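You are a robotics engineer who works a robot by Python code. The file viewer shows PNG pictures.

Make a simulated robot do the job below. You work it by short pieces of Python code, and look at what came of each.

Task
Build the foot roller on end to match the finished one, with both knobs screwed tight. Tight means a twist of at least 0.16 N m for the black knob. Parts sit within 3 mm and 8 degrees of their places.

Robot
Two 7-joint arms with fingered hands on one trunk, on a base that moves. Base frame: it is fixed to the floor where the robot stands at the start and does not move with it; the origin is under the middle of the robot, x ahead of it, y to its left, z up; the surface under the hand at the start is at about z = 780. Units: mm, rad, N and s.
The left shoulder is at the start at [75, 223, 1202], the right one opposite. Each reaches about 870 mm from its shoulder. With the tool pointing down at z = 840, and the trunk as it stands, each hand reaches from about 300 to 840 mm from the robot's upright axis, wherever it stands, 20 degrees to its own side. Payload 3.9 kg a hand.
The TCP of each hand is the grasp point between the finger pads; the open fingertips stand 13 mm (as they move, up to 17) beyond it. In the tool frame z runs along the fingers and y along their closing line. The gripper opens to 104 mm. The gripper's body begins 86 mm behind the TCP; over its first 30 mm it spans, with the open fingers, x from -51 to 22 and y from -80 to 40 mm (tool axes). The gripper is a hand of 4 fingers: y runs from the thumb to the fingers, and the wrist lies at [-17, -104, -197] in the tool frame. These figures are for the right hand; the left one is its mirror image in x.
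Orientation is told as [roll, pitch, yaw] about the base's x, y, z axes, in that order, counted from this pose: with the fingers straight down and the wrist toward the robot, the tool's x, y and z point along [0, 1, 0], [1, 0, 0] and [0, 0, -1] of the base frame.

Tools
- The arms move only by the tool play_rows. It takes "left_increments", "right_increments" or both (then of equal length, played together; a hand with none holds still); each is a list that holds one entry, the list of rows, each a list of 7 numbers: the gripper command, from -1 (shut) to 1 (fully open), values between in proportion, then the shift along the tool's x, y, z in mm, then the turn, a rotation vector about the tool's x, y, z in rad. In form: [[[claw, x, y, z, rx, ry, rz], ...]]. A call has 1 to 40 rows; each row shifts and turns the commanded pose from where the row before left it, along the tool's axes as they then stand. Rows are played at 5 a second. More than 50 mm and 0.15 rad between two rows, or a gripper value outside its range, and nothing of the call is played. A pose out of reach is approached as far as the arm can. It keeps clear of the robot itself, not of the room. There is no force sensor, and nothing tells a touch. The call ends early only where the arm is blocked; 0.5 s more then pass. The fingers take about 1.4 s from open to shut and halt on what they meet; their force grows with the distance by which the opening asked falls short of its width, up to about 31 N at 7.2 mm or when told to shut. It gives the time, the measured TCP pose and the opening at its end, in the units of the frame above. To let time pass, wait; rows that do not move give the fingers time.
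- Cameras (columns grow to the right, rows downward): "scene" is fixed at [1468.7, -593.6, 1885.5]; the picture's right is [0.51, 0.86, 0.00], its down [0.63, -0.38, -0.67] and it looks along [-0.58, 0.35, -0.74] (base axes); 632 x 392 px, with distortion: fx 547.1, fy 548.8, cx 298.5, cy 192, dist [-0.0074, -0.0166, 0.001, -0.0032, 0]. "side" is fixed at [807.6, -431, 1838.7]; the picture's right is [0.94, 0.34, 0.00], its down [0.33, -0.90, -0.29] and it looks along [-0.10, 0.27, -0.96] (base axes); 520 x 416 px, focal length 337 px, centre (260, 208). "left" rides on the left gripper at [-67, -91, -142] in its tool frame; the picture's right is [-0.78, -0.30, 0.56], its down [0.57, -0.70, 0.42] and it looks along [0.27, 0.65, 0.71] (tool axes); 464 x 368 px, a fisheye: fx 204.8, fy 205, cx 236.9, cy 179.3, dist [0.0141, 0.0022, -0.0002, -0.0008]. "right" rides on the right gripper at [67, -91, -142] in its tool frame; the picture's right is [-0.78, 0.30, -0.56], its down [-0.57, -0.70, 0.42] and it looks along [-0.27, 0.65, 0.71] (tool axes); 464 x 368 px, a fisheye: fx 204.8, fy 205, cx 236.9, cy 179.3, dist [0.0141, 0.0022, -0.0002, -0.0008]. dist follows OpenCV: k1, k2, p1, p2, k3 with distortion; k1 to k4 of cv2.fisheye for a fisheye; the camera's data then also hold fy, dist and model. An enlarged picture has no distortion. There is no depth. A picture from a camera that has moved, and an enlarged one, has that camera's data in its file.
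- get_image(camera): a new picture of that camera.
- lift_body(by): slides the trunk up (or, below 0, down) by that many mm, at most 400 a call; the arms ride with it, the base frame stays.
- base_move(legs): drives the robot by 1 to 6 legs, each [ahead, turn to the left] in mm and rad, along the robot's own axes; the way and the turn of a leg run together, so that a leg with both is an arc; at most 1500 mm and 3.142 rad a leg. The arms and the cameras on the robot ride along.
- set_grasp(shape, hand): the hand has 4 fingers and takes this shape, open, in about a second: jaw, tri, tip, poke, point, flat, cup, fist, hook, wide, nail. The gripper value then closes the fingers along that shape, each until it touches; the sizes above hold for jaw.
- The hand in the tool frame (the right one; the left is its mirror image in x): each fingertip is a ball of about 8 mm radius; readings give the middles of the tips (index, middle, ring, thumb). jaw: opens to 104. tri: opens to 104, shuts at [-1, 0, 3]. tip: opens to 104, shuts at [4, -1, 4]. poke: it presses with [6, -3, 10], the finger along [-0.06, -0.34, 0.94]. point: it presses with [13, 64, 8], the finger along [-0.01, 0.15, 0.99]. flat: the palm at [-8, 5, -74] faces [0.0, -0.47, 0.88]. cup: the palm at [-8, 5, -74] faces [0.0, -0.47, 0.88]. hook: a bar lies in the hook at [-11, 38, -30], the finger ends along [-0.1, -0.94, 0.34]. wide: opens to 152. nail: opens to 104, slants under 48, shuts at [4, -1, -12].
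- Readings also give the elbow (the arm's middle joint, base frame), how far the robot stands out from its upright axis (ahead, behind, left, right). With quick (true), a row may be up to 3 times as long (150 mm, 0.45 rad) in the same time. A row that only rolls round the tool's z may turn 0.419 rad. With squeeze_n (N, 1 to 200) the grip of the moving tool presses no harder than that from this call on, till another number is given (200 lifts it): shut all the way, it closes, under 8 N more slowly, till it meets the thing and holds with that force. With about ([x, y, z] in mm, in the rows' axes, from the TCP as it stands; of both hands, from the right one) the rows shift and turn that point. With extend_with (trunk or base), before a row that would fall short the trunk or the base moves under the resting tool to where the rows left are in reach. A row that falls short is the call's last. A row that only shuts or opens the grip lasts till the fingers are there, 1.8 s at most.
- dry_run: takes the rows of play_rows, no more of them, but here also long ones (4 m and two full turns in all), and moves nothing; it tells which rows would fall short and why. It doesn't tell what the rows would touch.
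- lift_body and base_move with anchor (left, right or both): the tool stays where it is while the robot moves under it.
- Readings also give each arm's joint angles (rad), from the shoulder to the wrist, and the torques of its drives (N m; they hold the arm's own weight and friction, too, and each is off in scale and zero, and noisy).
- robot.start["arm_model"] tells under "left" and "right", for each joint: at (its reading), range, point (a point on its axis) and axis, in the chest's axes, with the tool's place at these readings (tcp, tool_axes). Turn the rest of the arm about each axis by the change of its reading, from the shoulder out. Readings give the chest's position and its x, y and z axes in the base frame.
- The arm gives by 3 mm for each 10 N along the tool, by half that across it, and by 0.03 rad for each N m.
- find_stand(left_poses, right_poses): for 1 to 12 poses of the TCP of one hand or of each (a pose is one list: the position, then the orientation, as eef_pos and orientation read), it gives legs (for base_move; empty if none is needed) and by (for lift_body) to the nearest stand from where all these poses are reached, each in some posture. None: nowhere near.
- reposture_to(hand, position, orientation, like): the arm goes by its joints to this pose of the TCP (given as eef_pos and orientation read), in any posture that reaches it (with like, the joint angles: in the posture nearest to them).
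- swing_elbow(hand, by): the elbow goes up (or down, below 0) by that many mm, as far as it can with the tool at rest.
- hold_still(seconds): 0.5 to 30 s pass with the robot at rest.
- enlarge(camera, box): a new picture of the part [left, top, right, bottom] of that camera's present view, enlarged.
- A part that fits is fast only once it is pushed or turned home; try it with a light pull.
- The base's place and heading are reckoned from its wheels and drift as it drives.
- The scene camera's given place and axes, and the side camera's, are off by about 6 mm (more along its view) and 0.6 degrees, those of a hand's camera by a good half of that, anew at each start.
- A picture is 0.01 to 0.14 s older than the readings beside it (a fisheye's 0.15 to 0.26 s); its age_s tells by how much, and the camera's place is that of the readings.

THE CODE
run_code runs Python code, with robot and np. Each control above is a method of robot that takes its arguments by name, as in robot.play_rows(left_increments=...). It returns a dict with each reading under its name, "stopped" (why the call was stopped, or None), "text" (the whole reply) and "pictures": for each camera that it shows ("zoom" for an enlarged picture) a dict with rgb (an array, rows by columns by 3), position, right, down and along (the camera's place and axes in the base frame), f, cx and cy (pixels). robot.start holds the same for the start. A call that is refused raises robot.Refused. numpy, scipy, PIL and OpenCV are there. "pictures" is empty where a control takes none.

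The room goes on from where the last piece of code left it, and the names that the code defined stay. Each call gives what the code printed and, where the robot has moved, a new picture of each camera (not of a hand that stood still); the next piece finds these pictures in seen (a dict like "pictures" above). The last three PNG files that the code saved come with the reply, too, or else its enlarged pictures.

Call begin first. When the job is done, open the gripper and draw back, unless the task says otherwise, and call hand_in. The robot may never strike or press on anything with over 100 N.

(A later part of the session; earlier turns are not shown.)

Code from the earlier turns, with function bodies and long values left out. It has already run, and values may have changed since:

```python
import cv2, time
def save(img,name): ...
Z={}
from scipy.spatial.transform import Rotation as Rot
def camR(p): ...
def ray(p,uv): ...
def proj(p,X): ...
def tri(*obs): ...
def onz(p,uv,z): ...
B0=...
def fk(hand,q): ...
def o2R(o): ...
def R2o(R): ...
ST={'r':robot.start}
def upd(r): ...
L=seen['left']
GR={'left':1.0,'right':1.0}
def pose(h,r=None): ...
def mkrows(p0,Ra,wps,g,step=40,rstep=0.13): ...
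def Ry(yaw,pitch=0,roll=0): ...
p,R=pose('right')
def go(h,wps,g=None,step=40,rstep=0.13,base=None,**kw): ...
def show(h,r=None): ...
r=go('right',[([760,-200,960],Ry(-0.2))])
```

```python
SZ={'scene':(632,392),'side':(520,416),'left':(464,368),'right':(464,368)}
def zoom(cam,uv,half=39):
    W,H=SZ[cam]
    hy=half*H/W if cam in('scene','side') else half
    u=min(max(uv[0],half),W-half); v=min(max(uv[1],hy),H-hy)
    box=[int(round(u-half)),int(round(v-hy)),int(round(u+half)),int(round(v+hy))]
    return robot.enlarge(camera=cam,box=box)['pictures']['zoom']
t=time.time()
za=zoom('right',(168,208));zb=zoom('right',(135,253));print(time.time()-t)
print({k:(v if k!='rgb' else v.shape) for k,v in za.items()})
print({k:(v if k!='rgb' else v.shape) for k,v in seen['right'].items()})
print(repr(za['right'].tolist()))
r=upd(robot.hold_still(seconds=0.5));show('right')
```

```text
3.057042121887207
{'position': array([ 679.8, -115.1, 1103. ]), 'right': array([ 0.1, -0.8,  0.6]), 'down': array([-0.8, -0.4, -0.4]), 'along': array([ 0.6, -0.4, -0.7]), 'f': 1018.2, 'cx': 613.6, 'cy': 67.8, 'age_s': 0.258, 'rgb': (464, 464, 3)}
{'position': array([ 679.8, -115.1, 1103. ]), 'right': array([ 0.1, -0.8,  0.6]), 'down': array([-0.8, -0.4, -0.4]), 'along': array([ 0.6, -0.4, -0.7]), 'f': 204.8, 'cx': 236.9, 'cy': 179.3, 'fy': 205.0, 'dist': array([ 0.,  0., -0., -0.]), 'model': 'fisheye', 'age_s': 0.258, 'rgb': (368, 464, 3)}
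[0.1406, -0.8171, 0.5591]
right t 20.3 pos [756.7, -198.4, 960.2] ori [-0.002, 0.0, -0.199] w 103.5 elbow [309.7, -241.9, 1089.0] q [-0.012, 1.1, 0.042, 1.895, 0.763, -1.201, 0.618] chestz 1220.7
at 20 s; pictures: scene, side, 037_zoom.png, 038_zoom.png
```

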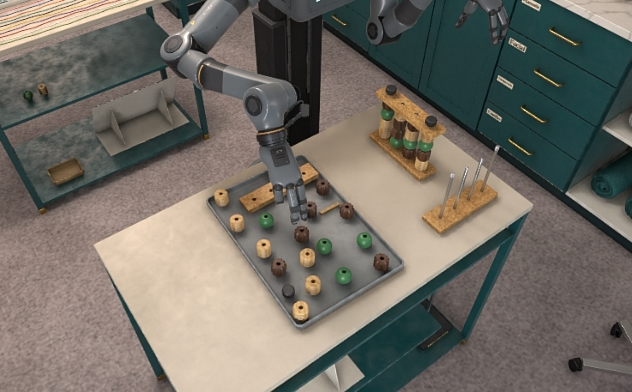

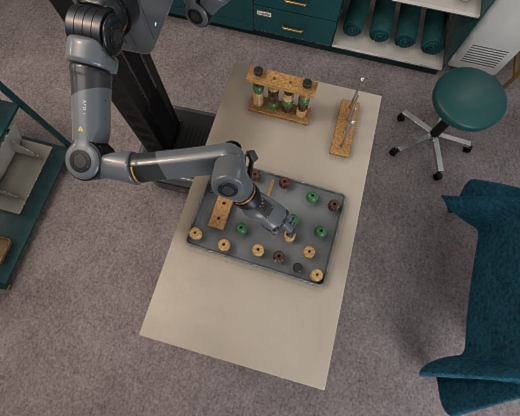

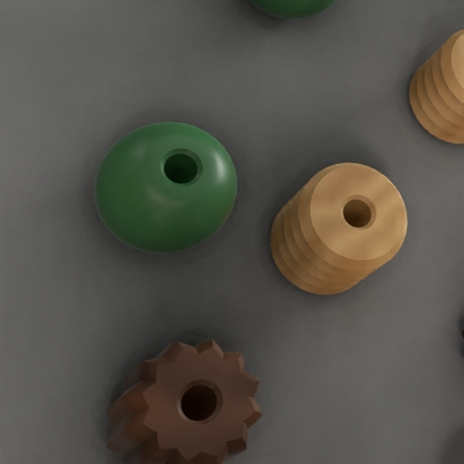

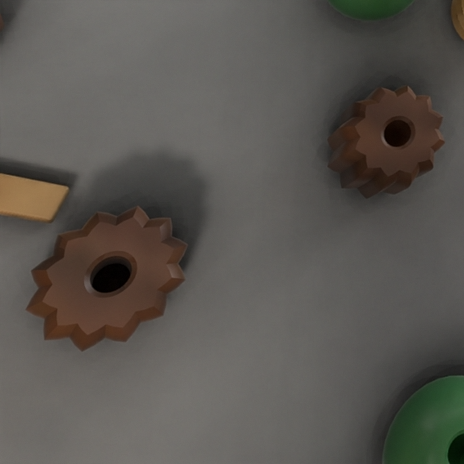

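```python
from scipy import ndimage as ndi, optimize as opt
np.set_printoptions(precision=2,suppress=True)
def projN(p,X):
    c=(X-p['position'])@camR(p).T
    fy=p.get('fy',p['f']); m=p.get('model')
    if m=='fisheye':
        r=np.hypot(c[...,0],c[...,1]); t=np.arctan2(r,c[...,2]); k=p['dist']
        td=t*(1+k[0]*t**2+k[1]*t**4+k[2]*t**6+k[3]*t**8)
        return np.stack([p['cx']+p['f']*td*c[...,0]/r,p['cy']+fy*td*c[...,1]/r],-1)
    return np.stack([p['cx']+p['f']*c[...,0]/c[...,2],p['cy']+fy*c[...,1]/c[...,2]],-1)
def plane(p,C,half=25,res=0.15,ex=(0,-1,0),ey=(-1,0,0)):
    n=int(half/res); a=np.arange(-n,n+1)*res
    X=np.array(C,float)+a[None,:,None]*np.array(ex,float)+a[:,None,None]*np.array(ey,float)
    uv=projN(p,X).astype(np.float32)
    im=cv2.remap(np.ascontiguousarray(p['rgb']),uv[...,0],uv[...,1],cv2.INTER_CUBIC)
    H,W=p['rgb'].shape[:2]
    ok=(uv[...,0]>1)&(uv[...,0]<W-2)&(uv[...,1]>1)&(uv[...,1]<H-2)
    return im,X,ok
def findhole(p,C,search=10,rads=(3.8,4.1,4.4,4.7),res=0.15,ex=(0,-1,0),ey=(-1,0,0),sign=1):
    im,X,ok=plane(p,C,search+max(rads)+2,res,ex,ey)
    g=np.log(im.astype(float).mean(2)+12); g=ndi.gaussian_filter(g,0.3/res)
    gy,gx=np.gradient(g); ok=ndi.binary_erosion(ok,iterations=6); gx*=ok; gy*=ok
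    m=np.hypot(gx,gy); s=1/np.sqrt(m+0.004); gx=gx*s; gy=gy*s
    best=None
    for rad in rads:
        n=int(rad/res)+4; yy,xx=np.mgrid[-n:n+1,-n:n+1]; rr=np.hypot(xx,yy)+1e-9
        w=np.exp(-0.5*((rr-rad/res)/1.0)**2); w/=w.sum()
        sc=sign*(cv2.filter2D(gx,-1,w*xx/rr)+cv2.filter2D(gy,-1,w*yy/rr))
        N=sc.shape[0]//2; y2,x2=np.mgrid[-N:N+1,-N:N+1]; sc[np.hypot(x2,y2)*res>search]=-9
        i,j=np.unravel_index(sc.argmax(),sc.shape)
        if best is None or sc[i,j]>best[0]: best=(sc[i,j],i,j,rad)
    sc,i,j,rad=best
    vis=im.copy(); cv2.circle(vis,(int(j),int(i)),int(round(rad/res)),(255,0,0),1)
    return dict(X=X[i,j],score=sc,rad=rad,vis=vis,uv=projN(p,X[i,j]))
def mosaic(ims,cols=6,size=150,labels=None):
    out=[]
    for k,im in enumerate(ims):
        a=cv2.resize(np.ascontiguousarray(im),(size,size),interpolation=cv2.INTER_AREA)
        if labels: cv2.putText(a,str(labels[k]),(2,12),0,0.4,(255,255,0),1)
        out.append(a)
    while len(out)%cols: out.append(np.zeros((size,size,3),np.uint8))
    return np.vstack([np.hstack(out[i:i+cols]) for i in range(0,len(out),cols)])
P={k:tri((Z['c'],a),(Z['f'],b))[0] for k,(a,b) in B0.items()}
for k in P: P[k][2]=818 if k[0] in 'LDG' else 800
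for k,uv in [('G2',(181,166)),('L4',(357,212)),('D4',(199,402))]: print(k,onz(za,uv,818),P[k])
print('D2',onz(zb,(111,275),818),P['D2'])
fs=[findhole(za,P[k],search=16) for k in('G2','L4','D4')]+[findhole(zb,P[k],search=16) for k in('D2','D4')]
for f in fs: print(f['X'],f['score'],f['rad'])
save(mosaic([f['vis'] for f in fs],5,200),'m.png')
```

```text
G2 [ 807.8  -138.72  818.  ] [ 813.1  -137.76  818.  ]
L4 [ 814.96 -190.72  818.  ] [ 820.03 -189.24  818.  ]
D4 [ 749.09 -166.66  818.  ] [ 754.64 -165.63  818.  ]
D2 [ 692.41 -108.67  818.  ] [ 697.44 -109.53  818.  ]
[ 807.1  -138.81  818.  ] 0.38303452685093153 4.4
[ 814.63 -190.74  818.  ] 0.3467633039864869 4.4
[ 748.94 -166.68  818.  ] 0.3817436869085824 4.4
[ 691.89 -108.93  818.  ] 0.4028348947195869 3.8
[ 748.94 -166.83  818.  ] 0.3862423518170314 4.4
at 20 s; pictures: m.png
```

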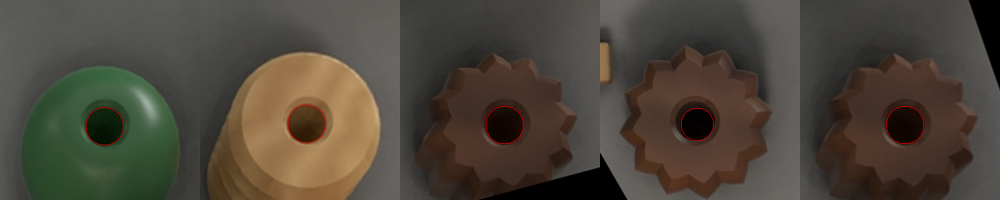

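```python
for k in P: P[k][:2]+=[-5.3,-0.6]
VIEWS=[]
def nominal(h):
    p,R=pose(h); s=1 if h=='right' else -1
    q=dict(robot.start['pictures'][h]); p0,Rs=pose(h,robot.start)
    q['position']=p+R@Rs.T@(q['position']-p0)
    for a in('right','down','along'): q[a]=R@Rs.T@robot.start['pictures'][h][a]
    return q
def handmask(uv):
    u,v=uv
    poly=np.array([(232,160),(290,130),(464,170),(464,368),(350,330),(300,235),(275,280),(200,305),(195,275),(240,215)],np.float32)
    return cv2.pointPolygonTest(poly,(float(u),float(v)),False)>=0
def cover(h,pts,half=60,maxz=5):
    q=nominal(h); uv={k:proj(q,X) for k,X in pts.items()}
    uv={k:v for k,v in uv.items() if np.hypot(v[0]-237,v[1]-179)<175 and 15<v[1]<350 and not handmask(v)}
    out=[]
    while uv and len(out)<maxz:
        best=None
        for k,c in uv.items():
            for dx in(-35,0,35):
                for dy in(-35,0,35):
                    cc=c+[dx,dy]; ins=[j for j,v in uv.items() if np.abs(v-cc).max()<half-16]
                    if best is None or len(ins)>len(best[0]): best=(ins,cc)
        ins=best[0]; a=np.array([uv[j] for j in ins]); cc=(a.min(0)+a.max(0))/2
        out.append((zoom(h,cc,half),ins))
        for j in ins: uv.pop(j)
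    return out
HP={k:v for k,v in P.items() if k[0]!='K'}
def takeview(pts=None):
    zs=cover('right',pts or HP); VIEWS.append(dict(pose=pose('right'),zs=zs)); return zs
takeview()
for pos,yaw in [([860,-200,900],0.3),([800,-300,900],-0.7),([690,-300,910],-0.3),([680,-120,910],-0.8),([850,-110,900],-0.3),([620,-220,930],0.2)]:
    r=go('right',[(pos,Ry(yaw))]);r=upd(robot.hold_still(seconds=0.5));show('right');takeview()
ims=[];lab=[]
for i,V in enumerate(VIEWS):
    V['obs']={}
    for z,ins in V['zs']:
        for k in ins:
            f=findhole(z,P[k],search=8,rads=(4.4,)); V['obs'][k]=(z,f); ims.append(f['vis']);lab.append('%d %s %.2f'%(i,k,f['score']))
save(mosaic(ims,12,100,lab),'m.png')
```

```text
right t 22.1 pos [862.4, -198.1, 898.1] ori [0.008, -0.003, 0.298] w 103.5 elbow [416.4, -194.9, 1095.3] q [0.482, 0.983, -0.239, 1.227, 1.164, -1.014, -0.236] chestz 1221.0
right t 24.5 pos [801.4, -302.4, 902.9] ori [-0.006, -0.002, -0.699] w 103.5 elbow [364.0, -213.4, 1076.4] q [0.229, 1.011, -0.14, 1.428, 0.511, -1.178, 0.929] chestz 1220.8
right t 26.4 pos [691.2, -301.9, 908.5] ori [0.001, 0.001, -0.306] w 103.5 elbow [234.6, -251.3, 1099.6] q [-0.344, 1.1, 0.239, 1.833, 0.815, -0.998, 0.541] chestz 1222.1
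right t 28.6 pos [679.4, -124.4, 911.6] ori [0.005, -0.001, -0.793] w 103.5 elbow [286.7, -208.7, 1037.7] q [-0.087, 0.904, -0.185, 2.164, 0.227, -1.621, 1.384] chestz 1221.5
right t 30.5 pos [846.6, -106.5, 898.6] ori [-0.002, 0.002, -0.299] w 103.5 elbow [403.4, -176.3, 1057.8] q [0.398, 0.883, -0.384, 1.585, 0.489, -1.201, 0.852] chestz 1221.3
right t 32.9 pos [621.1, -216.1, 931.8] ori [-0.001, 0.0, 0.194] w 103.5 elbow [168.0, -248.6, 1133.5] q [-0.691, 1.108, 0.487, 2.166, 1.157, -0.932, 0.084] chestz 1221.0
at 33 s; pictures: scene, right, side, m.png
```

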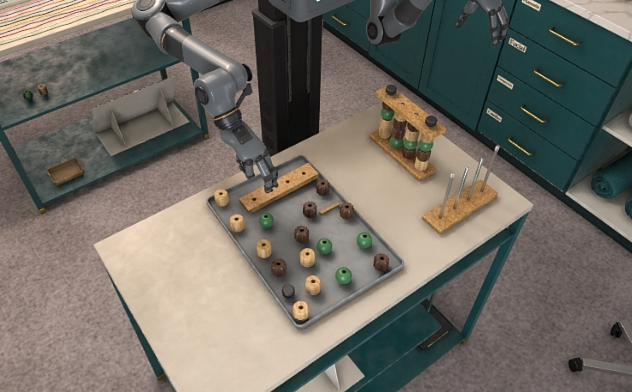

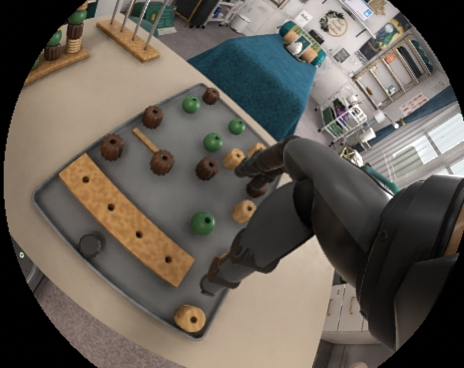

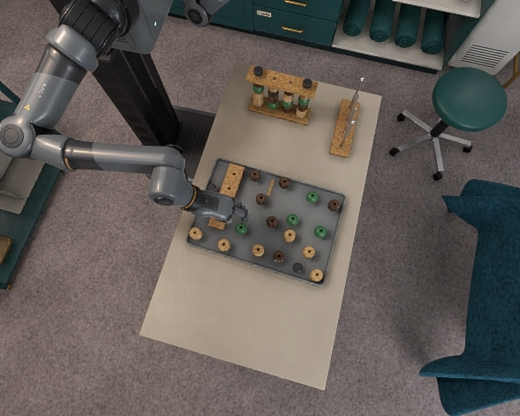

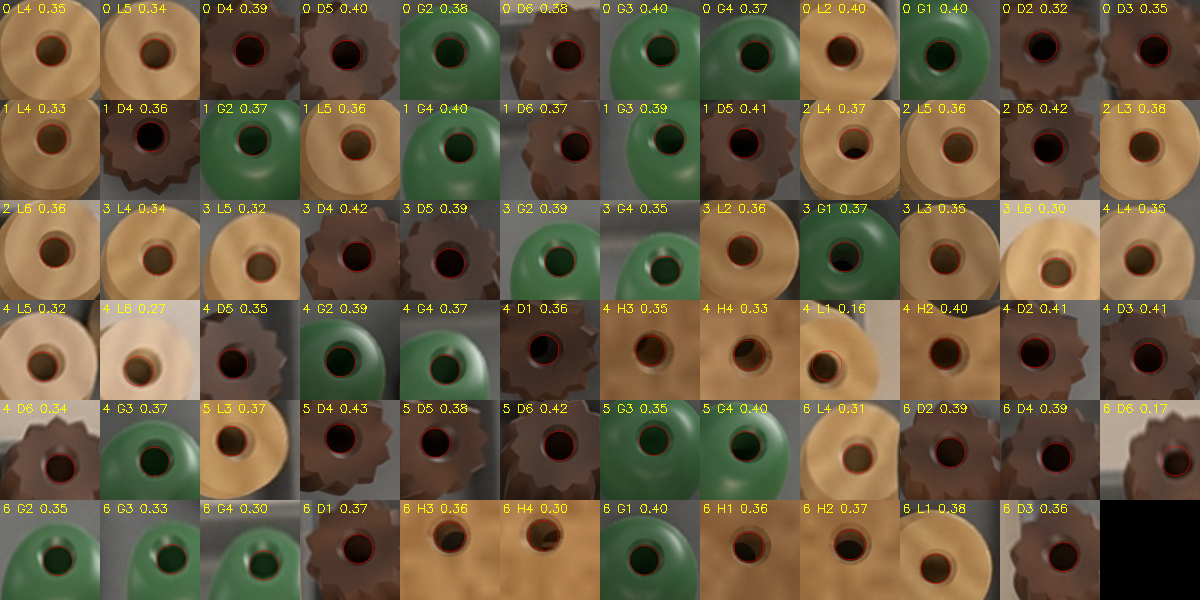

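```python
CAL={c:np.zeros(6) for c in SZ}
def cor(p,cam,d=None,e=None,piv=None):
    d=CAL[cam] if d is None else d
    q=dict(p); Rc=camR(p).T
    U,_,Vt=np.linalg.svd(Rc); Rc=U@Vt
    pos=p['position']+Rc@d[:3]; Rc=Rc@Rot.from_rotvec(d[3:]).as_matrix()
    if e is not None:
        E=Rot.from_rotvec(e[3:]).as_matrix(); pos=piv+E@(pos-piv)+e[:3]; Rc=E@Rc
    q['position']=pos;q['right'],q['down'],q['along']=Rc.T
    return q
def rayres(p,uv,X):
    d=np.array([(uv[0]-p['cx'])/p['f'],(uv[1]-p['cy'])/p['f'],1.]); d/=np.linalg.norm(d)
    v=camR(p)@(X-p['position']); return v-d*(d@v), np.linalg.norm(v)
def BA(views,P0,fixedobs=(),sp=0.4,sr=0.001,zeq=None):
    keys=sorted({k for V in views for k,(z,f) in V['obs'].items() if f['score']>0.25}|{o[1] for o in fixedobs})
    nv=len(views)
    def un(x): return x[:6]*SC,x[6:12]*SC,x[12:18]*SC,x[18:18+6*nv].reshape(nv,6)*SC,dict(zip(keys,x[18+6*nv:].reshape(-1,3)))
    SC=np.array([1,1,1,1e-3,1e-3,1e-3])
    def res(x,split=False):
        d,ds,dd,E,X=un(x); out=[];names=[]
        for i,V in enumerate(views):
            cache={}
            for k,(z,f) in V['obs'].items():
                if f['score']<=0.25: continue
                if id(z) not in cache: cache[id(z)]=cor(z,'right',d,E[i],V['pose'][0])
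                rr,dist=rayres(cache[id(z)],f['uv'],X[k]); out.append(rr/(0.08+dist*0.0004));names.append((i,k,np.linalg.norm(rr)))
        for cam,k,z,uv in fixedobs:
            rr,dist=rayres(cor(z,cam,ds if cam=='scene' else dd),uv,X[k]); out.append(rr/0.3);names.append((cam,k,np.linalg.norm(rr)))
        if split: return names
        out.append(d/[4,4,4,.007,.007,.007]);out.append(ds/[10,10,15,.02,.02,.02]);out.append(dd/[10,10,15,.02,.02,.02])
        out.append((E/[sp,sp,sp,sr,sr,sr]).ravel())
        for k in keys: out.append((X[k]-P0[k])/50)
        return np.concatenate(out)
    x0=np.concatenate([CAL['right']/SC,CAL['scene']/SC,CAL['side']/SC,np.zeros(6*nv)]+[P0[k] for k in keys])
    s=opt.least_squares(res,x0,loss='soft_l1',f_scale=2,max_nfev=25)
    cov=np.linalg.inv(s.jac.T@s.jac)
    return un(s.x),res(s.x,True),np.sqrt(np.diag(cov))
t=time.time()
(d,ds,dd,E,X),names,sd=BA(VIEWS,P)
print(time.time()-t,'cal',d[:3],d[3:]*1000,'sd',sd[:6]);print(E*[1,1,1,1000,1000,1000])
for k in X: print(k,X[k])
print('rms',np.sqrt(np.mean([n[2]**2 for n in names])),[(a,b,round(c,2)) for a,b,c in names if c>0.4])
```

```text
10.922039270401001 cal [-0.45 -0.99 -2.45] [ 4.48 -3.33  0.93] sd [2.23 1.77 2.81 1.76 1.93 1.85]
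[[ 0.84 -0.32 -0.63 -0.62 -0.37 -0.33]
 [-0.06  0.16  0.8   0.14 -0.05  1.13]
 [-0.2  -0.21 -0.74 -0.31  0.23 -0.24]
 [-0.08 -0.47  0.82  0.05 -0.81 -0.26]
 [ 0.43  0.5   0.07  0.65 -0.2  -0.22]
 [-0.89  0.16 -0.08  0.24  0.41 -1.08]
 [-0.03  0.16 -0.06 -0.21  0.48  1.25]]
D1 [647.44 -35.46 814.29]
D2 [ 694.32 -105.35  813.66]
D3 [746.46 -26.54 814.2 ]
D4 [ 751.57 -164.41  813.64]
D5 [ 807.78 -261.67  813.19]
D6 [920.46 -46.01 813.65]
G1 [ 667.28 -217.95  814.15]
G2 [ 810.74 -135.99  813.49]
G3 [846.54 -42.22 813.62]
G4 [ 904.99 -143.08  813.44]
H1 [ 587.84 -210.25  799.65]
H2 [ 586.32 -158.8   799.67]
H3 [ 584.15 -106.95  802.46]
H4 [581.89 -55.1  805.42]
L1 [ 539.57 -280.89  815.24]
L2 [ 636.74 -285.03  814.73]
L3 [ 741.47 -265.09  813.4 ]
L4 [ 818.59 -188.78  813.3 ]
L5 [ 890.69 -217.97  813.18]
L6 [ 933.5  -276.44  813.25]
rms 0.08866220241313037 []
at 33 s; pictures: none, as the robot has not moved
```

```python
CAL['right']=d.copy(); P.update(X)
RT={'R1':np.array([881,171,950.]),'R2':np.array([877,223,938.]),'R3':np.array([873,275,938.]),'R4':np.array([869,327,950.])}
r=go('right',[([680,-200,1040],Ry(0.1)),([870,120,1030],Ry(0.2)),([880,200,1010],Ry(0.2))]);r=upd(robot.hold_still(seconds=0.5));show('right')
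q=nominal('right');uv=np.array([proj(q,RT[k]) for k in RT]);print(uv)
za=zoom('right',uv.mean(0),75);zb=zoom('right',uv[1],39)
```

```text
right t 37.3 pos [879.0, 198.7, 1005.7] ori [0.0, 0.003, 0.202] w 103.5 elbow [528.8, -73.0, 1136.5] q [1.028, 0.689, -0.878, 1.511, 0.74, -1.267, 0.834] chestz 1220.9
[[225.7  247.66]
 [185.65 222.19]
 [150.08 191.96]
 [118.04 155.69]]
at 37 s; pictures: scene, right, side, 084_zoom.png, 085_zoom.png
```

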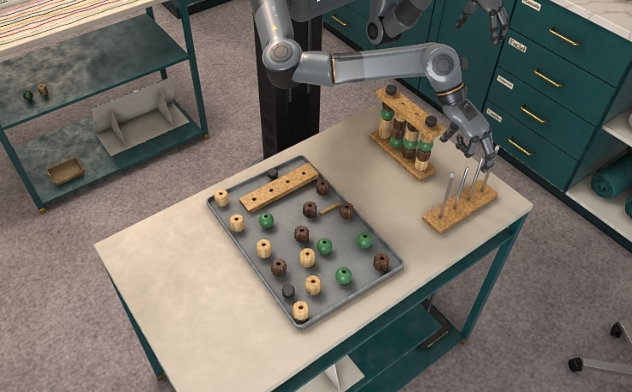

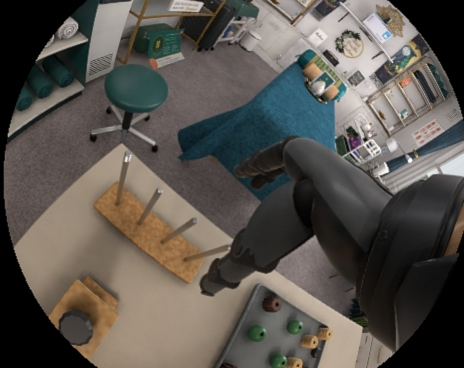

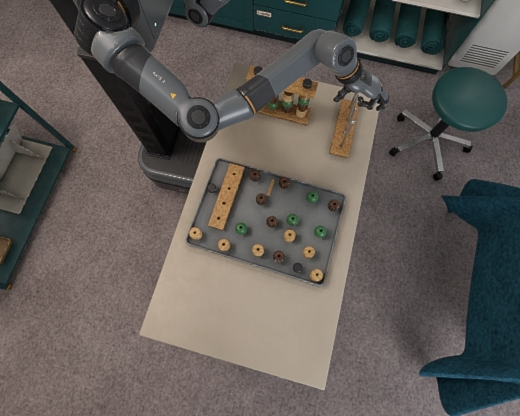

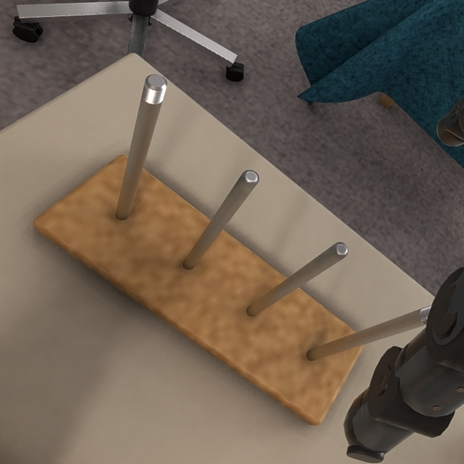

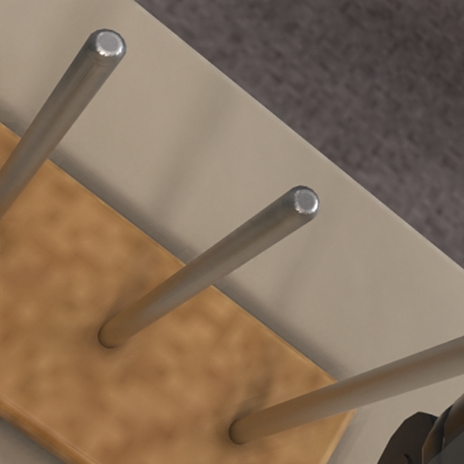

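```python
RV=[]
def rodview():
    zs=cover('right',RT,half=50); RV.append(dict(pose=pose('right'),zs=zs))
RV.append(dict(pose=pose('right'),zs=[(za,['R4']),(zb,['R2','R3'])]))
for pos,yaw in [([860,130,1000],-0.3),([900,170,1000],0.8),([880,280,1000],0.9),([850,260,1000],0.0),([810,120,1000],0.3)]:
    r=go('right',[(pos,Ry(yaw))]);r=upd(robot.hold_still(seconds=0.5));show('right');rodview()
ims=[];lab=[]
for i,V in enumerate(RV):
    for z,ins in V['zs']:
        for k in ins:
            im,_,_=plane(cor(z,'right'),RT[k],15,0.15); ims.append(im);lab.append('%d %s'%(i,k))
save(mosaic(ims,6,200,lab),'m.png')
```

```text
right t 39.0 pos [862.2, 130.7, 1001.3] ori [0.003, -0.001, -0.299] w 103.5 elbow [511.3, -98.2, 1123.6] q [0.939, 0.738, -0.838, 1.616, 0.557, -1.541, 1.271] chestz 1220.9
right t 41.7 pos [898.3, 169.7, 1002.1] ori [-0.005, 0.001, 0.8] w 103.5 elbow [528.6, -81.9, 1152.0] q [1.058, 0.73, -0.789, 1.307, 1.223, -1.098, -0.049] chestz 1223.2
right t 43.3 pos [878.7, 275.8, 1000.8] ori [0.004, 0.001, 0.898] w 103.5 elbow [544.0, -28.5, 1153.0] q [1.155, 0.552, -0.873, 1.244, 1.183, -1.087, 0.007] chestz 1220.6
right t 45.6 pos [849.9, 264.1, 998.9] ori [0.0, -0.001, 0.001] w 103.5 elbow [536.3, -27.5, 1128.5] q [1.068, 0.527, -0.956, 1.496, 0.574, -1.431, 1.154] chestz 1222.0
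right t 47.5 pos [808.6, 121.4, 998.4] ori [0.0, -0.002, 0.294] w 103.5 elbow [468.8, -169.5, 1129.5] q [0.768, 0.997, -0.75, 1.913, 0.813, -1.234, 0.778] chestz 1221.4
at 48 s; pictures: scene, right, side, m.png
```

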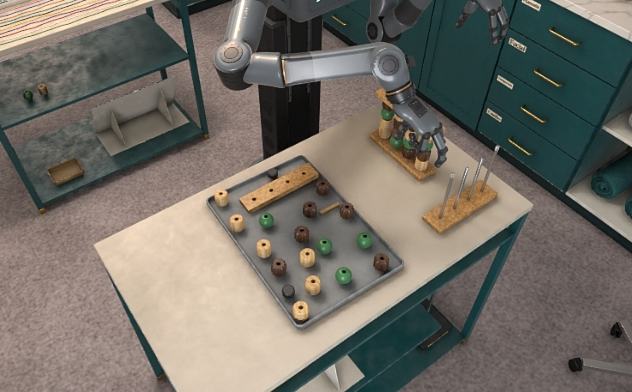

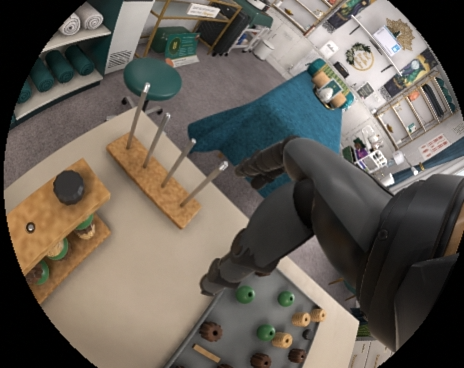

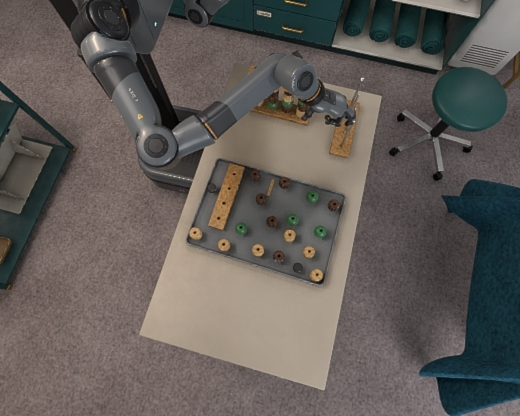

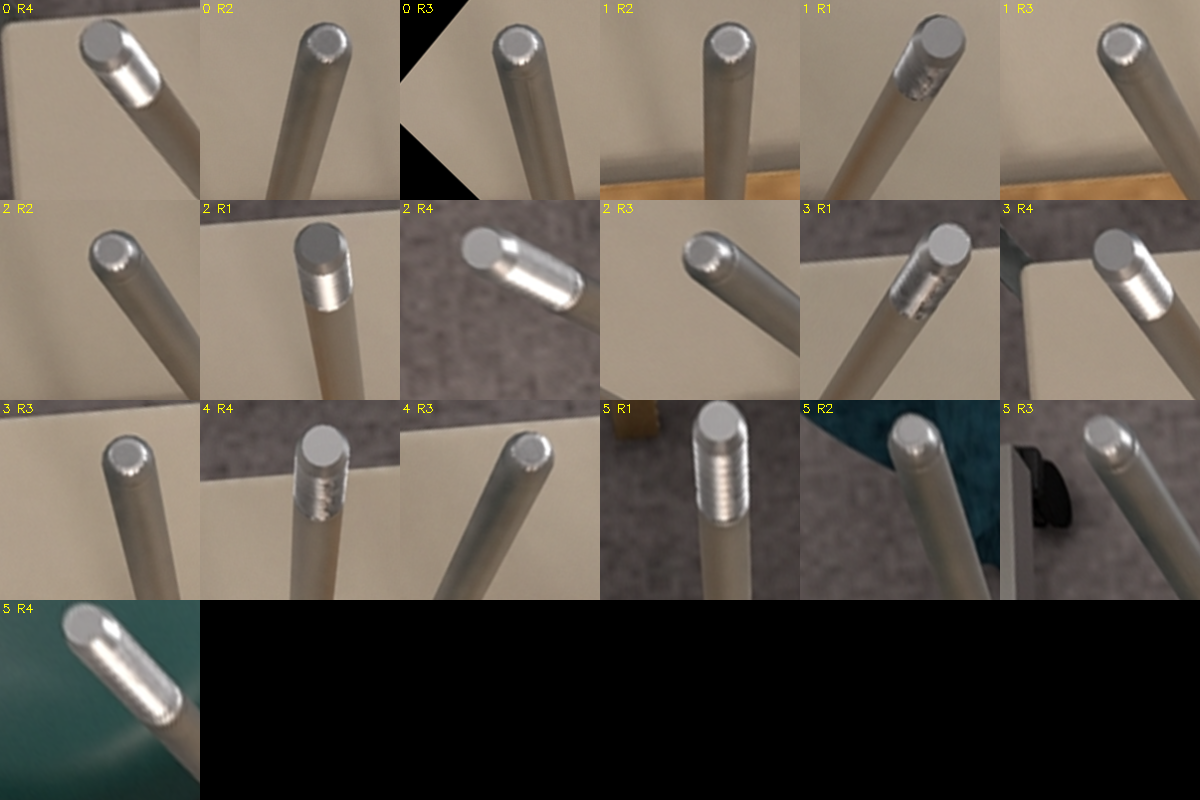

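```python
picks={(0,'R4'):(103,42),(0,'R2'):(126,42),(0,'R3'):(118,44),(1,'R2'):(130,42),(1,'R1'):(141,36),(1,'R3'):(121,44),(2,'R2'):(112,51),(2,'R1'):(120,45),(2,'R4'):(82,47),(2,'R3'):(106,52),(3,'R1'):(147,44),(3,'R4'):(114,49),(3,'R3'):(126,55),(4,'R4'):(122,44),(4,'R3'):(132,51),(5,'R1'):(120,22),(5,'R2'):(112,32),(5,'R3'):(102,35),(5,'R4'):(82,24)}
def findtip(p,C,rad,search=5,res=0.1):
    im,X,ok=plane(p,C,search+rad+3,res)
    g=np.log(im.astype(float).mean(2)+20); g=ndi.gaussian_filter(g,0.15/res)
    gy,gx=np.gradient(g); m=np.hypot(gx,gy)+1e-9; w=np.sqrt(np.minimum(m,0.03))*ndi.binary_erosion(ok,iterations=5)
    c2=(gx*gx-gy*gy)/m**2*w; s2=2*gx*gy/m**2*w
    n=int(rad/res)+4; yy,xx=np.mgrid[-n:n+1,-n:n+1]; rr=np.hypot(xx,yy)+1e-9
    k=np.exp(-0.5*((rr-rad/res)/1.0)**2); k/=k.sum()
    sc=cv2.filter2D(c2,-1,k*(xx*xx-yy*yy)/rr**2)+cv2.filter2D(s2,-1,k*2*xx*yy/rr**2)
    # flat top: uniform inside
    kin=(rr<(rad-0.6)/res).astype(float);kin/=kin.sum()
    sc=sc-0.7*cv2.filter2D(w,-1,kin)
    N=sc.shape[0]//2; y2,x2=np.mgrid[-N:N+1,-N:N+1]; sc[np.hypot(x2,y2)*res>search]=-9
    i,j=np.unravel_index(sc.argmax(),sc.shape)
    vis=im.copy(); cv2.circle(vis,(int(j),int(i)),int(round(rad/res)),(255,0,0),1)
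    return dict(X=X[i,j],score=sc[i,j],rad=rad,vis=vis,uv=projN(p,X[i,j]))
TR={'R1':3.0,'R4':3.0,'R2':2.0,'R3':2.0}
ims=[];lab=[]
for i,V in enumerate(RV):
    V['obs']={}
    for z,ins in V['zs']:
        for k in ins:
            u,v=picks[(i,k)]; C=RT[k]+np.array([-(v-99.5)*0.15,-(u-99.5)*0.15,0])
            f=findtip(cor(z,'right'),C,TR[k],search=4); ims.append(f['vis']);lab.append('%d %s %.3f %.1f'%(i,k,f['score'],np.linalg.norm(f['X']-C)))
            if np.linalg.norm(f['X']-C)>0.6: f['uv']=projN(cor(z,'right'),C)
            f['score']=0.4; V['obs'][k]=(z,f)
save(mosaic(ims,7,170,lab),'m.png')
P.update(RT)
(d,ds,dd,E,X),names,sd=BA(VIEWS+RV,P,sp=0.6)
print('cal',d[:3],d[3:]*1000,'sd',sd[:6]);print(E*[1,1,1,1000,1000,1000])
for k in X: print(k,X[k])
print('rms',np.sqrt(np.mean([n[2]**2 for n in names])),[(a,b,round(c,2)) for a,b,c in names if c>0.4])
```

```text
cal [-1.35  0.34 -0.75] [ 4.58 -3.05 -0.35] sd [2.16 1.72 2.73 1.92 1.99 2.01]
[[ 0.89 -0.27 -0.77 -0.36 -0.31 -0.34]
 [-0.45  0.31  0.84  0.05  0.08  1.11]
 [ 0.12 -0.31 -0.85 -0.19  0.01 -0.27]
 [ 0.02 -0.5   1.09  0.09 -0.52 -0.18]
 [ 0.67  0.31  0.1   0.37 -0.21 -0.45]
 [-1.    0.24 -0.17  0.28  0.24 -1.02]
 [-0.26  0.19 -0.09 -0.22  0.53  1.16]
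 [-0.38 -0.38 -0.57 -0.05  0.12 -0.17]
 [-0.61  0.68  0.05 -0.01  0.11  0.52]
 [ 0.04 -0.2  -0.19  0.03 -0.09 -0.22]
 [ 0.37  0.84  0.26  0.27 -0.02 -0.15]
 [ 0.71 -0.3   0.34  0.   -0.12 -0.05]
 [-0.1  -0.46  0.07 -0.34 -0.05  0.34]]
D1 [647.12 -36.14 811.92]
D2 [ 694.05 -106.01  811.36]
D3 [746.14 -27.16 811.78]
D4 [ 751.28 -165.    811.47]
D5 [ 807.56 -262.18  811.07]
D6 [920.03 -46.49 811.32]
G1 [ 667.1  -218.61  811.89]
G2 [ 810.43 -136.53  811.27]
G3 [846.12 -42.76 811.32]
G4 [ 904.64 -143.54  811.2 ]
H1 [ 587.14 -210.63  799.53]
H2 [ 586.06 -159.53  797.57]
H3 [ 583.85 -107.69  800.26]
H4 [581.56 -55.85 803.14]
L1 [ 539.28 -280.72  815.14]
L2 [ 636.58 -285.95  812.1 ]
L3 [ 741.29 -265.69  811.27]
L4 [ 818.32 -189.32  811.11]
L5 [ 890.41 -218.43  811.  ]
L6 [ 933.16 -276.82  811.15]
R1 [886.03 166.82 954.87]
R2 [882.8  218.79 940.43]
R3 [878.73 270.89 939.96]
R4 [873.99 322.95 954.19]
rms 0.09347564873158347 []
at 48 s; pictures: m.png
```

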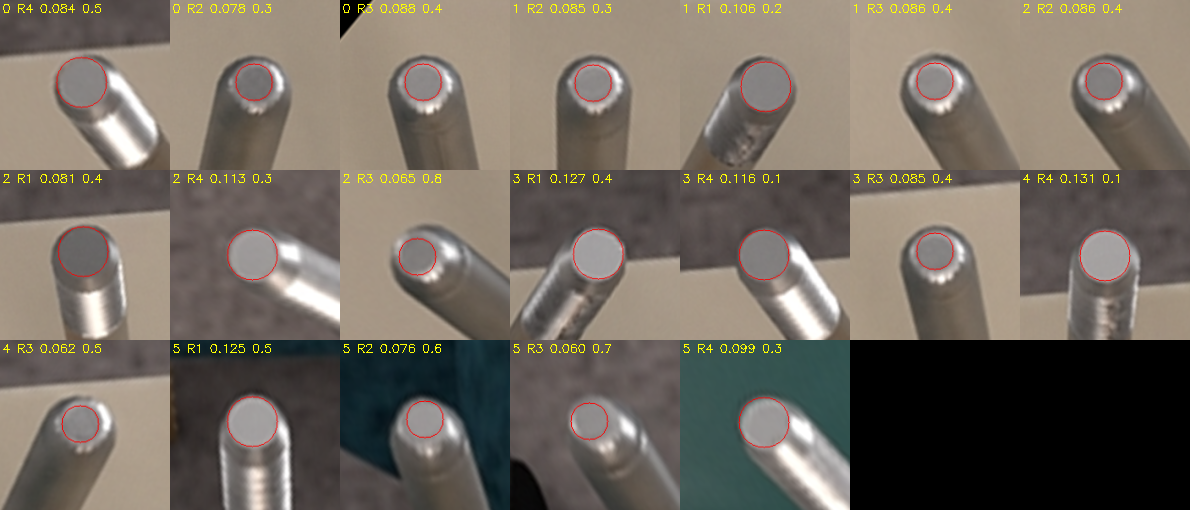

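```python
CAL['right']=d.copy();P.update(X)
FZ={}
S=robot.start['pictures']
def fitcam(cam,obs):
    f=lambda x: np.concatenate([rayres(cor(z,cam,x*[1,1,1,1e-3,1e-3,1e-3]),uv,P[k])[0] for k,z,uv in obs]+[x/[30,30,30,60,60,60]])
    s=opt.least_squares(f,np.zeros(6),loss='soft_l1'); CAL[cam]=s.x*[1,1,1,1e-3,1e-3,1e-3]
    print(cam,s.x,np.linalg.norm(s.fun[:-6].reshape(-1,3),axis=1))
fitcam('scene',[(k,Z['c'],a) for k,(a,b) in B0.items() if k[0]!='K']+[(k,Z['b'],a) for k,a in zip(['R1','R2','R3','R4'],[(272,134),(323,115),(377,84),(432,39)])])
fitcam('side',[(k,Z['f'],b) for k,(a,b) in B0.items() if k[0]!='K']+[(k,Z['e'],a) for k,a in zip(['R1','R2','R3','R4'],[(276,221),(286,167),(299,104),(317,33)])])
FO=[];ims=[];lab=[]
for cam,half in(('scene',56),('side',46)):
    q=cor(S[cam],cam)
    for grp in (['L1','L2','G1','H1','H2'],['L3','L4','D4','D5','G2'],['L5','L6','G4'],['D6','G3','G4'],['D1','D2','D3','H3','H4'],['R1','R2','R3','R4']):
        uv=np.array([proj(q,P[k]) for k in grp]); z=zoom(cam,(uv.min(0)+uv.max(0))/2,half)
        for k in grp:
            f=findtip(cor(z,cam),P[k],TR[k],search=4) if k[0]=='R' else findhole(cor(z,cam),P[k],search=5,rads=(4.4,))
            FO.append((cam,k,z,f['uv'],f['score'])); ims.append(f['vis']);lab.append('%s %s %.2f'%(cam[:2],k,f['score']))
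save(mosaic(ims,13,90,lab),'m.png')
```

```text
scene [-6.85  7.28 14.19 -5.23 -0.19  4.42] [0.42 0.87 1.32 0.75 0.26 0.71 1.47 1.89 1.36 1.13 0.3  1.31 0.19 0.97
 0.5  0.26 3.62 0.6  0.48 0.99 0.98 0.66 0.63 0.56]
side [ 7.7  -7.36  7.86 -4.6  -5.92  9.28] [2.47 0.9  0.12 0.55 1.27 1.12 1.07 1.18 1.78 0.7  0.29 0.48 1.14 0.94
 0.67 0.66 0.57 2.38 2.03 1.1  0.12 0.68 0.94 1.77]
at 48 s; pictures: m.png
```

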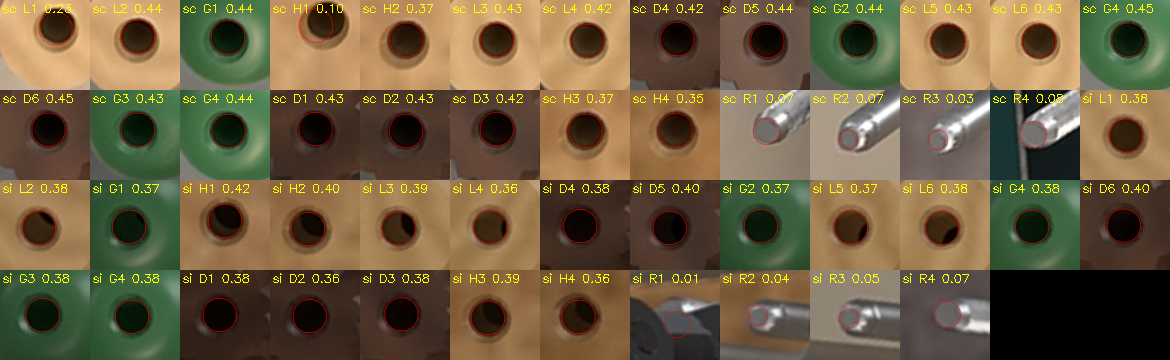

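```python
fo=[(c,k,z,uv) for c,k,z,uv,s in FO if (k[0]=='R' and s>0.02) or s>0.3]
(d,ds,dd,E,X),names,sd=BA(VIEWS+RV,P,fo,sp=0.6)
print('cal',d[:3],d[3:]*1000,'sd',sd[:6]);print(ds[:3],ds[3:]*1000,dd[:3],dd[3:]*1000)
for k in X: print(k,X[k])
print('rms',np.sqrt(np.mean([n[2]**2 for n in names])),[(a,b,round(c,2)) for a,b,c in names if c>0.4])
CAL['right']=d.copy();CAL['scene']=ds.copy();CAL['side']=dd.copy();P.update(X)
c,f_=cor(Z['c'],'scene'),cor(Z['f'],'side')
print('K',tri((c,B0['K1'][0]),(f_,B0['K1'][1])),tri((c,B0['K2'][0]),(f_,B0['K2'][1])))
print('rim',[tri((c,a),(f_,b)) for a,b in [((114,114),(28,266)),((309,22),(118,26)),((518,243),(483,130)),((304,372),(417,387))]])
im,Xg,_=plane(f_,[735,-155,795],240,0.55)
save(im,'m.png')
```

```text
cal [-0.79 -0.41 -1.48] [ 3.99 -1.81  0.38] sd [2.03 1.59 2.53 1.51 1.62 1.5 ]
[-3.2   2.3  13.56] [-7.66 -2.91  5.87] [1.98 0.14 7.3 ] [ 1.24 -0.36  6.45]
D1 [647.64 -36.16 812.96]
D2 [ 694.44 -106.13  812.66]
D3 [746.75 -27.34 812.81]
D4 [ 751.65 -165.17  812.68]
D5 [ 807.66 -262.29  812.58]
D6 [920.52 -46.94 812.51]
G1 [ 667.52 -218.72  812.72]
G2 [ 810.78 -136.79  812.55]
G3 [846.63 -43.11 812.5 ]
G4 [ 904.9  -143.93  812.55]
H1 [ 588.5  -211.34  796.21]
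H2 [ 586.31 -159.52  798.85]
H3 [ 584.17 -107.68  801.59]
H4 [581.96 -55.83 804.32]
L1 [ 539.72 -282.29  812.56]
L2 [ 636.89 -286.1   812.83]
L3 [ 741.44 -265.7   812.78]
L4 [ 818.5  -189.53  812.56]
L5 [ 890.45 -218.7   812.53]
L6 [ 933.11 -277.17  812.63]
R1 [886.06 167.07 956.24]
R2 [882.34 218.87 942.83]
R3 [878.24 270.7  942.5 ]
R4 [873.92 322.63 956.07]
rms 0.12253645172123082 [('side', 'R3', np.float64(0.51))]
K (array([ 529.91, -123.96,  802.56]), [0.4, 0.4]) (array([ 871.84, -273.74,  799.92]), [0.3, 0.3])
rim [(array([ 521.86, -317.49,  788.52]), [0.0, 0.0]), (array([507.96, -17.19, 788.68]), [0.8, 0.8]), (array([947.56,   1.68, 787.97]), [0.6, 0.6]), (array([ 959.65, -297.13,  786.95]), [0.5, 0.5])]
at 48 s; pictures: m.png
```

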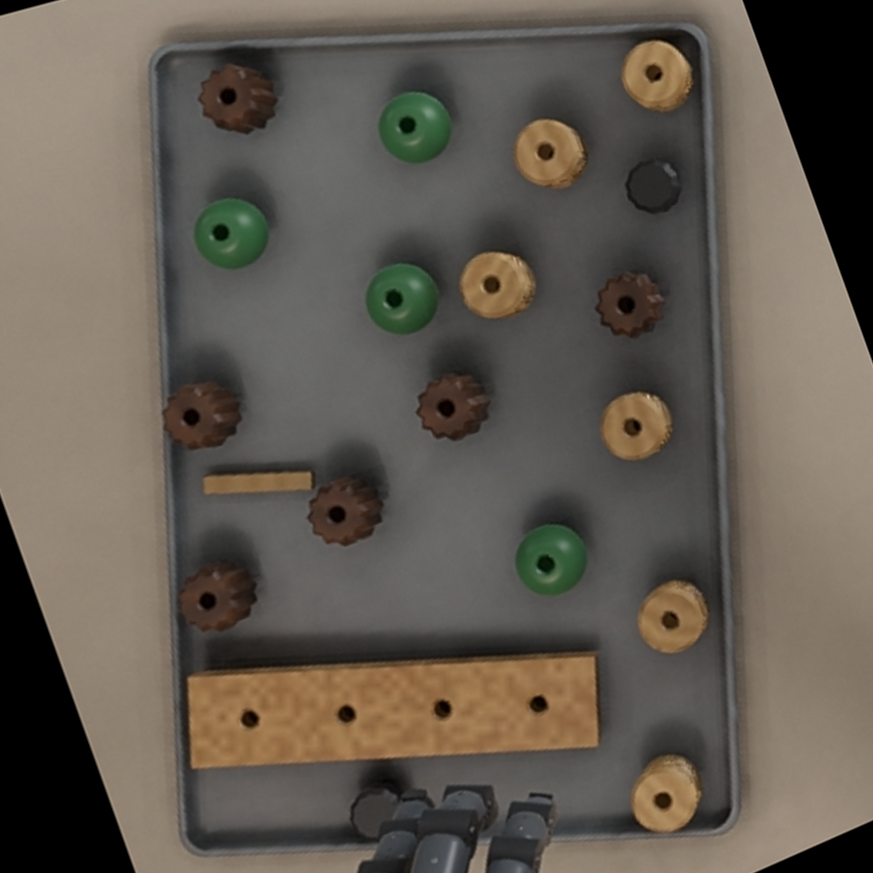

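```python
def gv(w): return float(np.clip(w/52-1,-1,1))
def grip(h,w,n=1,**kw):
    GR[h]=gv(w); return upd(robot.play_rows(**{h+'_increments':[[[GR[h],0,0,0,0,0,0]]*n]},**kw))
r=go('right',[([760,-50,1000],Ry(0.1)),([637,-286,900],Ry(0.0))]);show('right')
for w in (60,45,35,28,55):
    r=grip('right',w);print(w,r['right_gripper_width'],r['right_fingertips'])
    if w==35:
        za=zoom('right',(225,225),60); zb=zoom('scene',proj(cor(S['scene'],'scene'),pose('right')[0]+[0,0,15]),52)
show('right')
```

```text
right t 50.7 pos [642.4, -285.8, 898.5] ori [0.003, -0.001, 0.011] w 103.5 elbow [279.1, -254.9, 1329.7] q [0.714, 2.053, -1.644, 1.911, 0.492, 0.024, 1.328] chestz 1222.2
60 62.0 [[9.8, 37.4, 4.1], [-10.6, 37.6, 4.0], [-29.7, -7.2, -54.4], [0.4, -39.6, 2.7]]
45 44.4 [[9.3, 29.9, 3.7], [-9.7, 29.8, 4.6], [-29.7, -7.2, -54.4], [0.5, -31.2, 3.2]]
35 34.2 [[8.8, 23.4, 4.2], [-11.6, 24.1, 3.0], [-29.7, -7.2, -54.4], [0.0, -24.2, 2.3]]
28 26.1 [[8.3, 19.7, 4.0], [-11.2, 20.4, 2.8], [-29.7, -7.2, -54.4], [0.4, -19.2, 2.1]]
55 53.4 [[9.3, 34.5, 4.2], [-11.2, 35.4, 3.1], [-29.7, -7.2, -54.4], [0.0, -35.7, 3.2]]
right t 56.1 pos [642.2, -285.6, 898.3] ori [0.002, 0.001, 0.011] w 53.4 elbow [279.1, -254.9, 1329.7] q [0.709, 2.053, -1.639, 1.913, 0.492, 0.021, 1.328] chestz 1222.2
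at 56 s; pictures: scene, right, side, 128_zoom.png, 129_zoom.png
```

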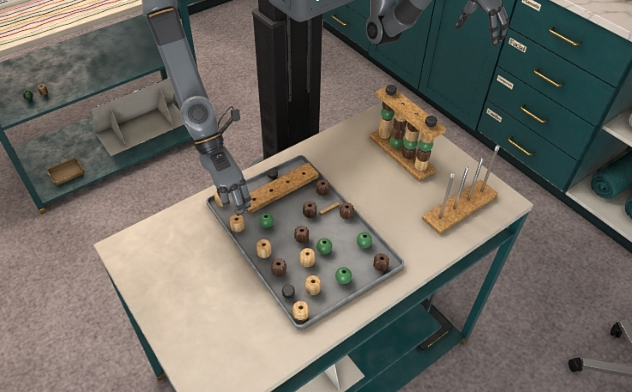

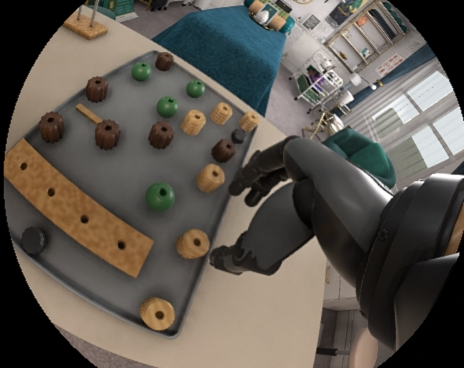

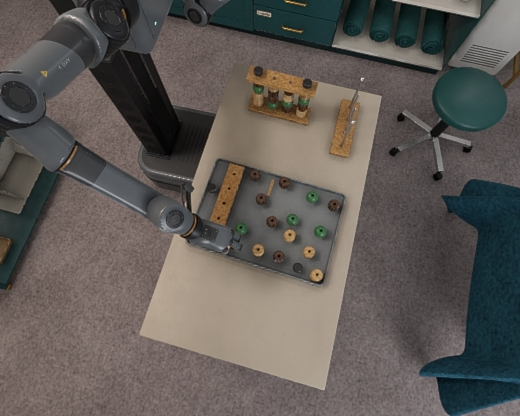

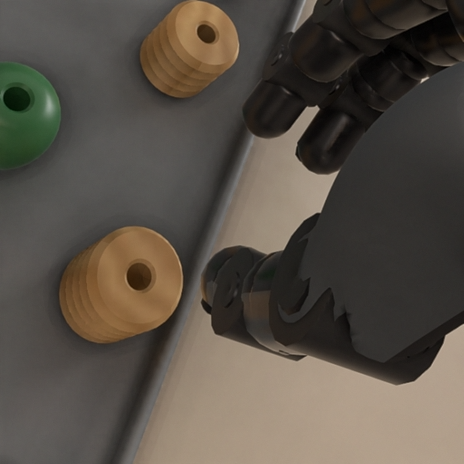

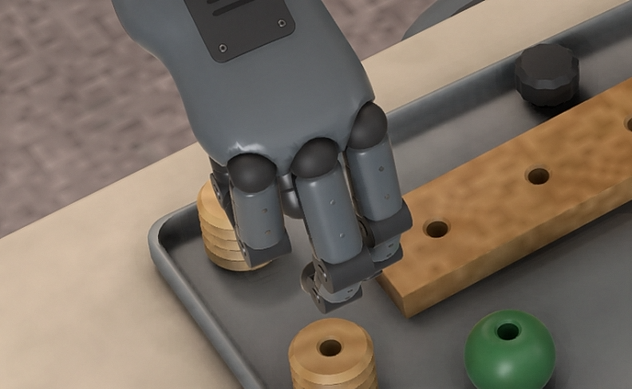

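```python
def settle(h,pos,R,tol=0.6,rtol=0.004,n=4,verbose=False):
    for i in range(n):
        p,Rm=pose(h); e=np.array(pos)-p; er=np.linalg.norm(Rot.from_matrix(Rm.T@R).as_rotvec())
        if verbose: print('err',e,round(er,4))
        if np.linalg.norm(e)<tol and er<rtol: break
        r=go(h,[(pos,R)],step=10)
        if r.get('stopped'): break
    return np.array(pos)-pose(h)[0]
R=Ry(0.0); b=P['L2']; T=np.array([b[0],b[1],802])-R@[-0.7,0.5,0]
go('right',[(T+[0,0,40],R)]);settle('right',T+[0,0,40],R,verbose=True)
go('right',[(T,R)],step=10);print(settle('right',T,R,verbose=True));show('right')
za=zoom('right',(225,225),50)
```

```text
err [ -1.91   4.8  -28.  ] 0.0051
STOPPED stopped in row 1 (left hand): the arm was blocked (arm near the robot's body); the commanded pose is now the measured one
err [ -2.11   4.3  -63.9 ] 0.0098
err [ -1.21   4.   -64.  ] 0.0098
err [ -0.81   3.7  -61.4 ] 0.0161
err [ -0.21   2.5  -59.3 ] 0.017
[ -0.41   2.6  -59.4 ]
right t 60.4 pos [636.8, -288.0, 861.4] ori [0.009, 0.015, 0.004] w 53.4 elbow [282.9, -262.3, 1297.1] q [1.627, 2.009, -2.58, 1.838, 0.504, -0.009, 1.22] chestz 1218.9
at 60 s; pictures: scene, right, side, 140_zoom.png
```

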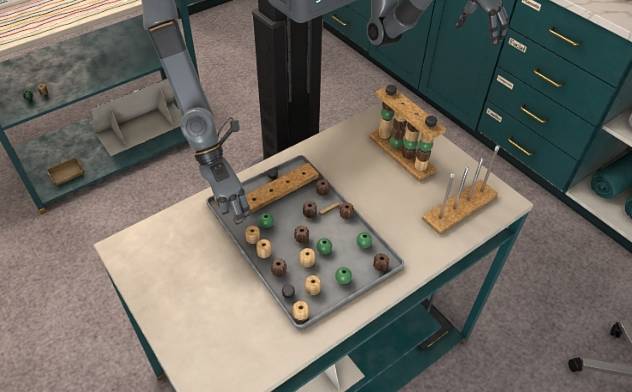

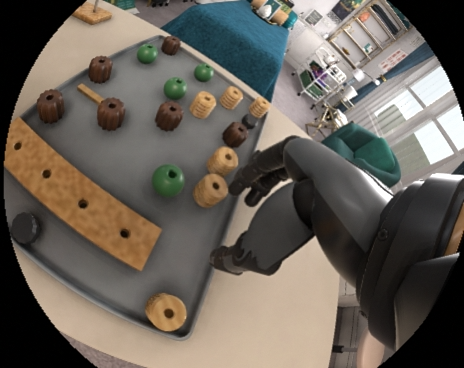

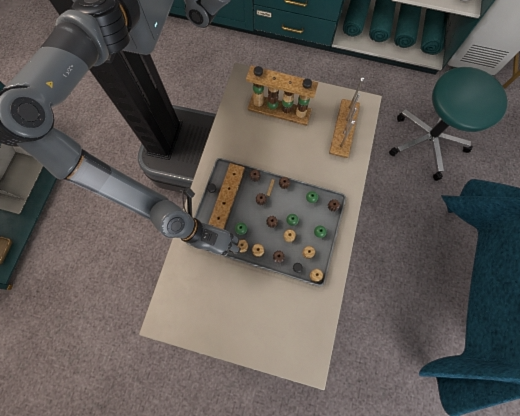

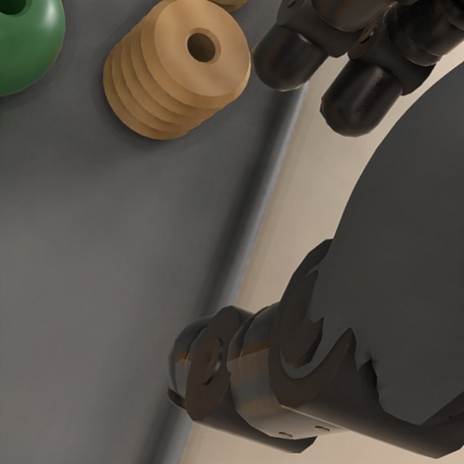

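```python
print(ST['r']['text'])
p,R=pose('right')
print(robot.dry_run(right_increments=[mkrows(p,R,[(p+[0,0,60],R)],GR['right'],20)])['text'])
pl,Rl=pose('left')
for tgt,o in [([640,620,1050],Ry(0.35)),([600,700,1050],Ry(0.5)),([680,600,1060],Ry(0.3,-0.3))]:
    print(robot.dry_run(left_increments=[mkrows(pl,Rl,[(tgt,o)],1)])['text'])
```

```text
time_s: 60.4
left_eef_pos: [560.9, 528.5, 1039.1]
left_orientation: [0.002, 0.004, 0.325]
left_gripper_width: 103.9
left_shape: jaw
left_fingertips: [[-12.2, 59.8, 3.6], [10.6, 60.1, 4.5], [35.1, 60.2, 0.4], [0.1, -60.1, 0.6]]
left_joint angles: [0.213, -0.154, -0.047, 2.47, -0.356, -2.019, 0.044]
left_joint torques: [8.37, -0.08, -1.18, 4.88, -0.44, 0.73, -0.05]
left_elbow: [296.1, 419.1, 945.1]
right_eef_pos: [636.8, -288.0, 861.4]
right_orientation: [0.009, 0.015, 0.004]
right_gripper_width: 53.4
right_shape: tri
right_fingertips: [[9.3, 34.5, 4.2], [-11.2, 35.4, 3.1], [-29.7, -7.2, -54.4], [0.0, -35.7, 3.2]]
right_joint angles: [1.627, 2.009, -2.58, 1.838, 0.504, -0.009, 1.22]
right_joint torques: [5.31, -0.87, 6.7, -3.05, -0.23, 0.41, 0.25]
right_elbow: [282.9, -262.3, 1297.1]
right hand out of reach, approached as far as the arm can: row 1 (row 1: joint 3 at its end (1 is at the shoulder); short by 10.0 mm and 0.0 rad)
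right joints allow a turn about the tool's z of: [0.0, 0.0]
trunk travel left (down, up): [-671.0, 269.0]
robot x, y, heading: [156.4, 226.7, 0.113]
stands out: [510.0, 242.0, 312.0, 622.0]
chest position: [158.2, 227.6, 1218.9]
chest axes: [[0.9936, 0.1133, -0.0001], [-0.1133, 0.9936, 0.0001], [0.0001, -0.0001, 1.0]]
every row is in reach
right fingertips at the last pose, as now bent (base frame): [[671.0, -278.0, 917.0], [671.0, -299.0, 917.0], [631.0, -318.0, 975.0], [600.0, -288.0, 919.0]]
left hand would fall short: row 1, 2, 3, 4 (row 1: the arm would meet the robot's body; short by 30.0 mm and 0.0 rad; another posture of the arm reaches the last pose; with extend_with the robot looks for a place from which the rows are in reach)
left fingertips at the last pose, as now bent (base frame): [[700.0, 629.0, 1048.0], [693.0, 651.0, 1047.0], [685.0, 674.0, 1051.0], [584.0, 599.0, 1050.0]]
left hand would fall short: row 1, 2, 3, 4, 5 (row 1: the arm would meet the robot's body; short by 35.0 mm and 0.035 rad; another posture of the arm reaches the last pose; with extend_with the robot looks for a place from which the rows are in reach)
left fingertips at the last pose, as now bent (base frame): [[658.0, 718.0, 1048.0], [648.0, 739.0, 1047.0], [636.0, 760.0, 1051.0], [548.0, 671.0, 1050.0]]
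every row is in reach
left fingertips at the last pose, as now bent (base frame): [[738.0, 606.0, 1076.0], [733.0, 628.0, 1075.0], [725.0, 650.0, 1079.0], [626.0, 583.0, 1042.0]]
at 60 s; pictures: scene, side
```

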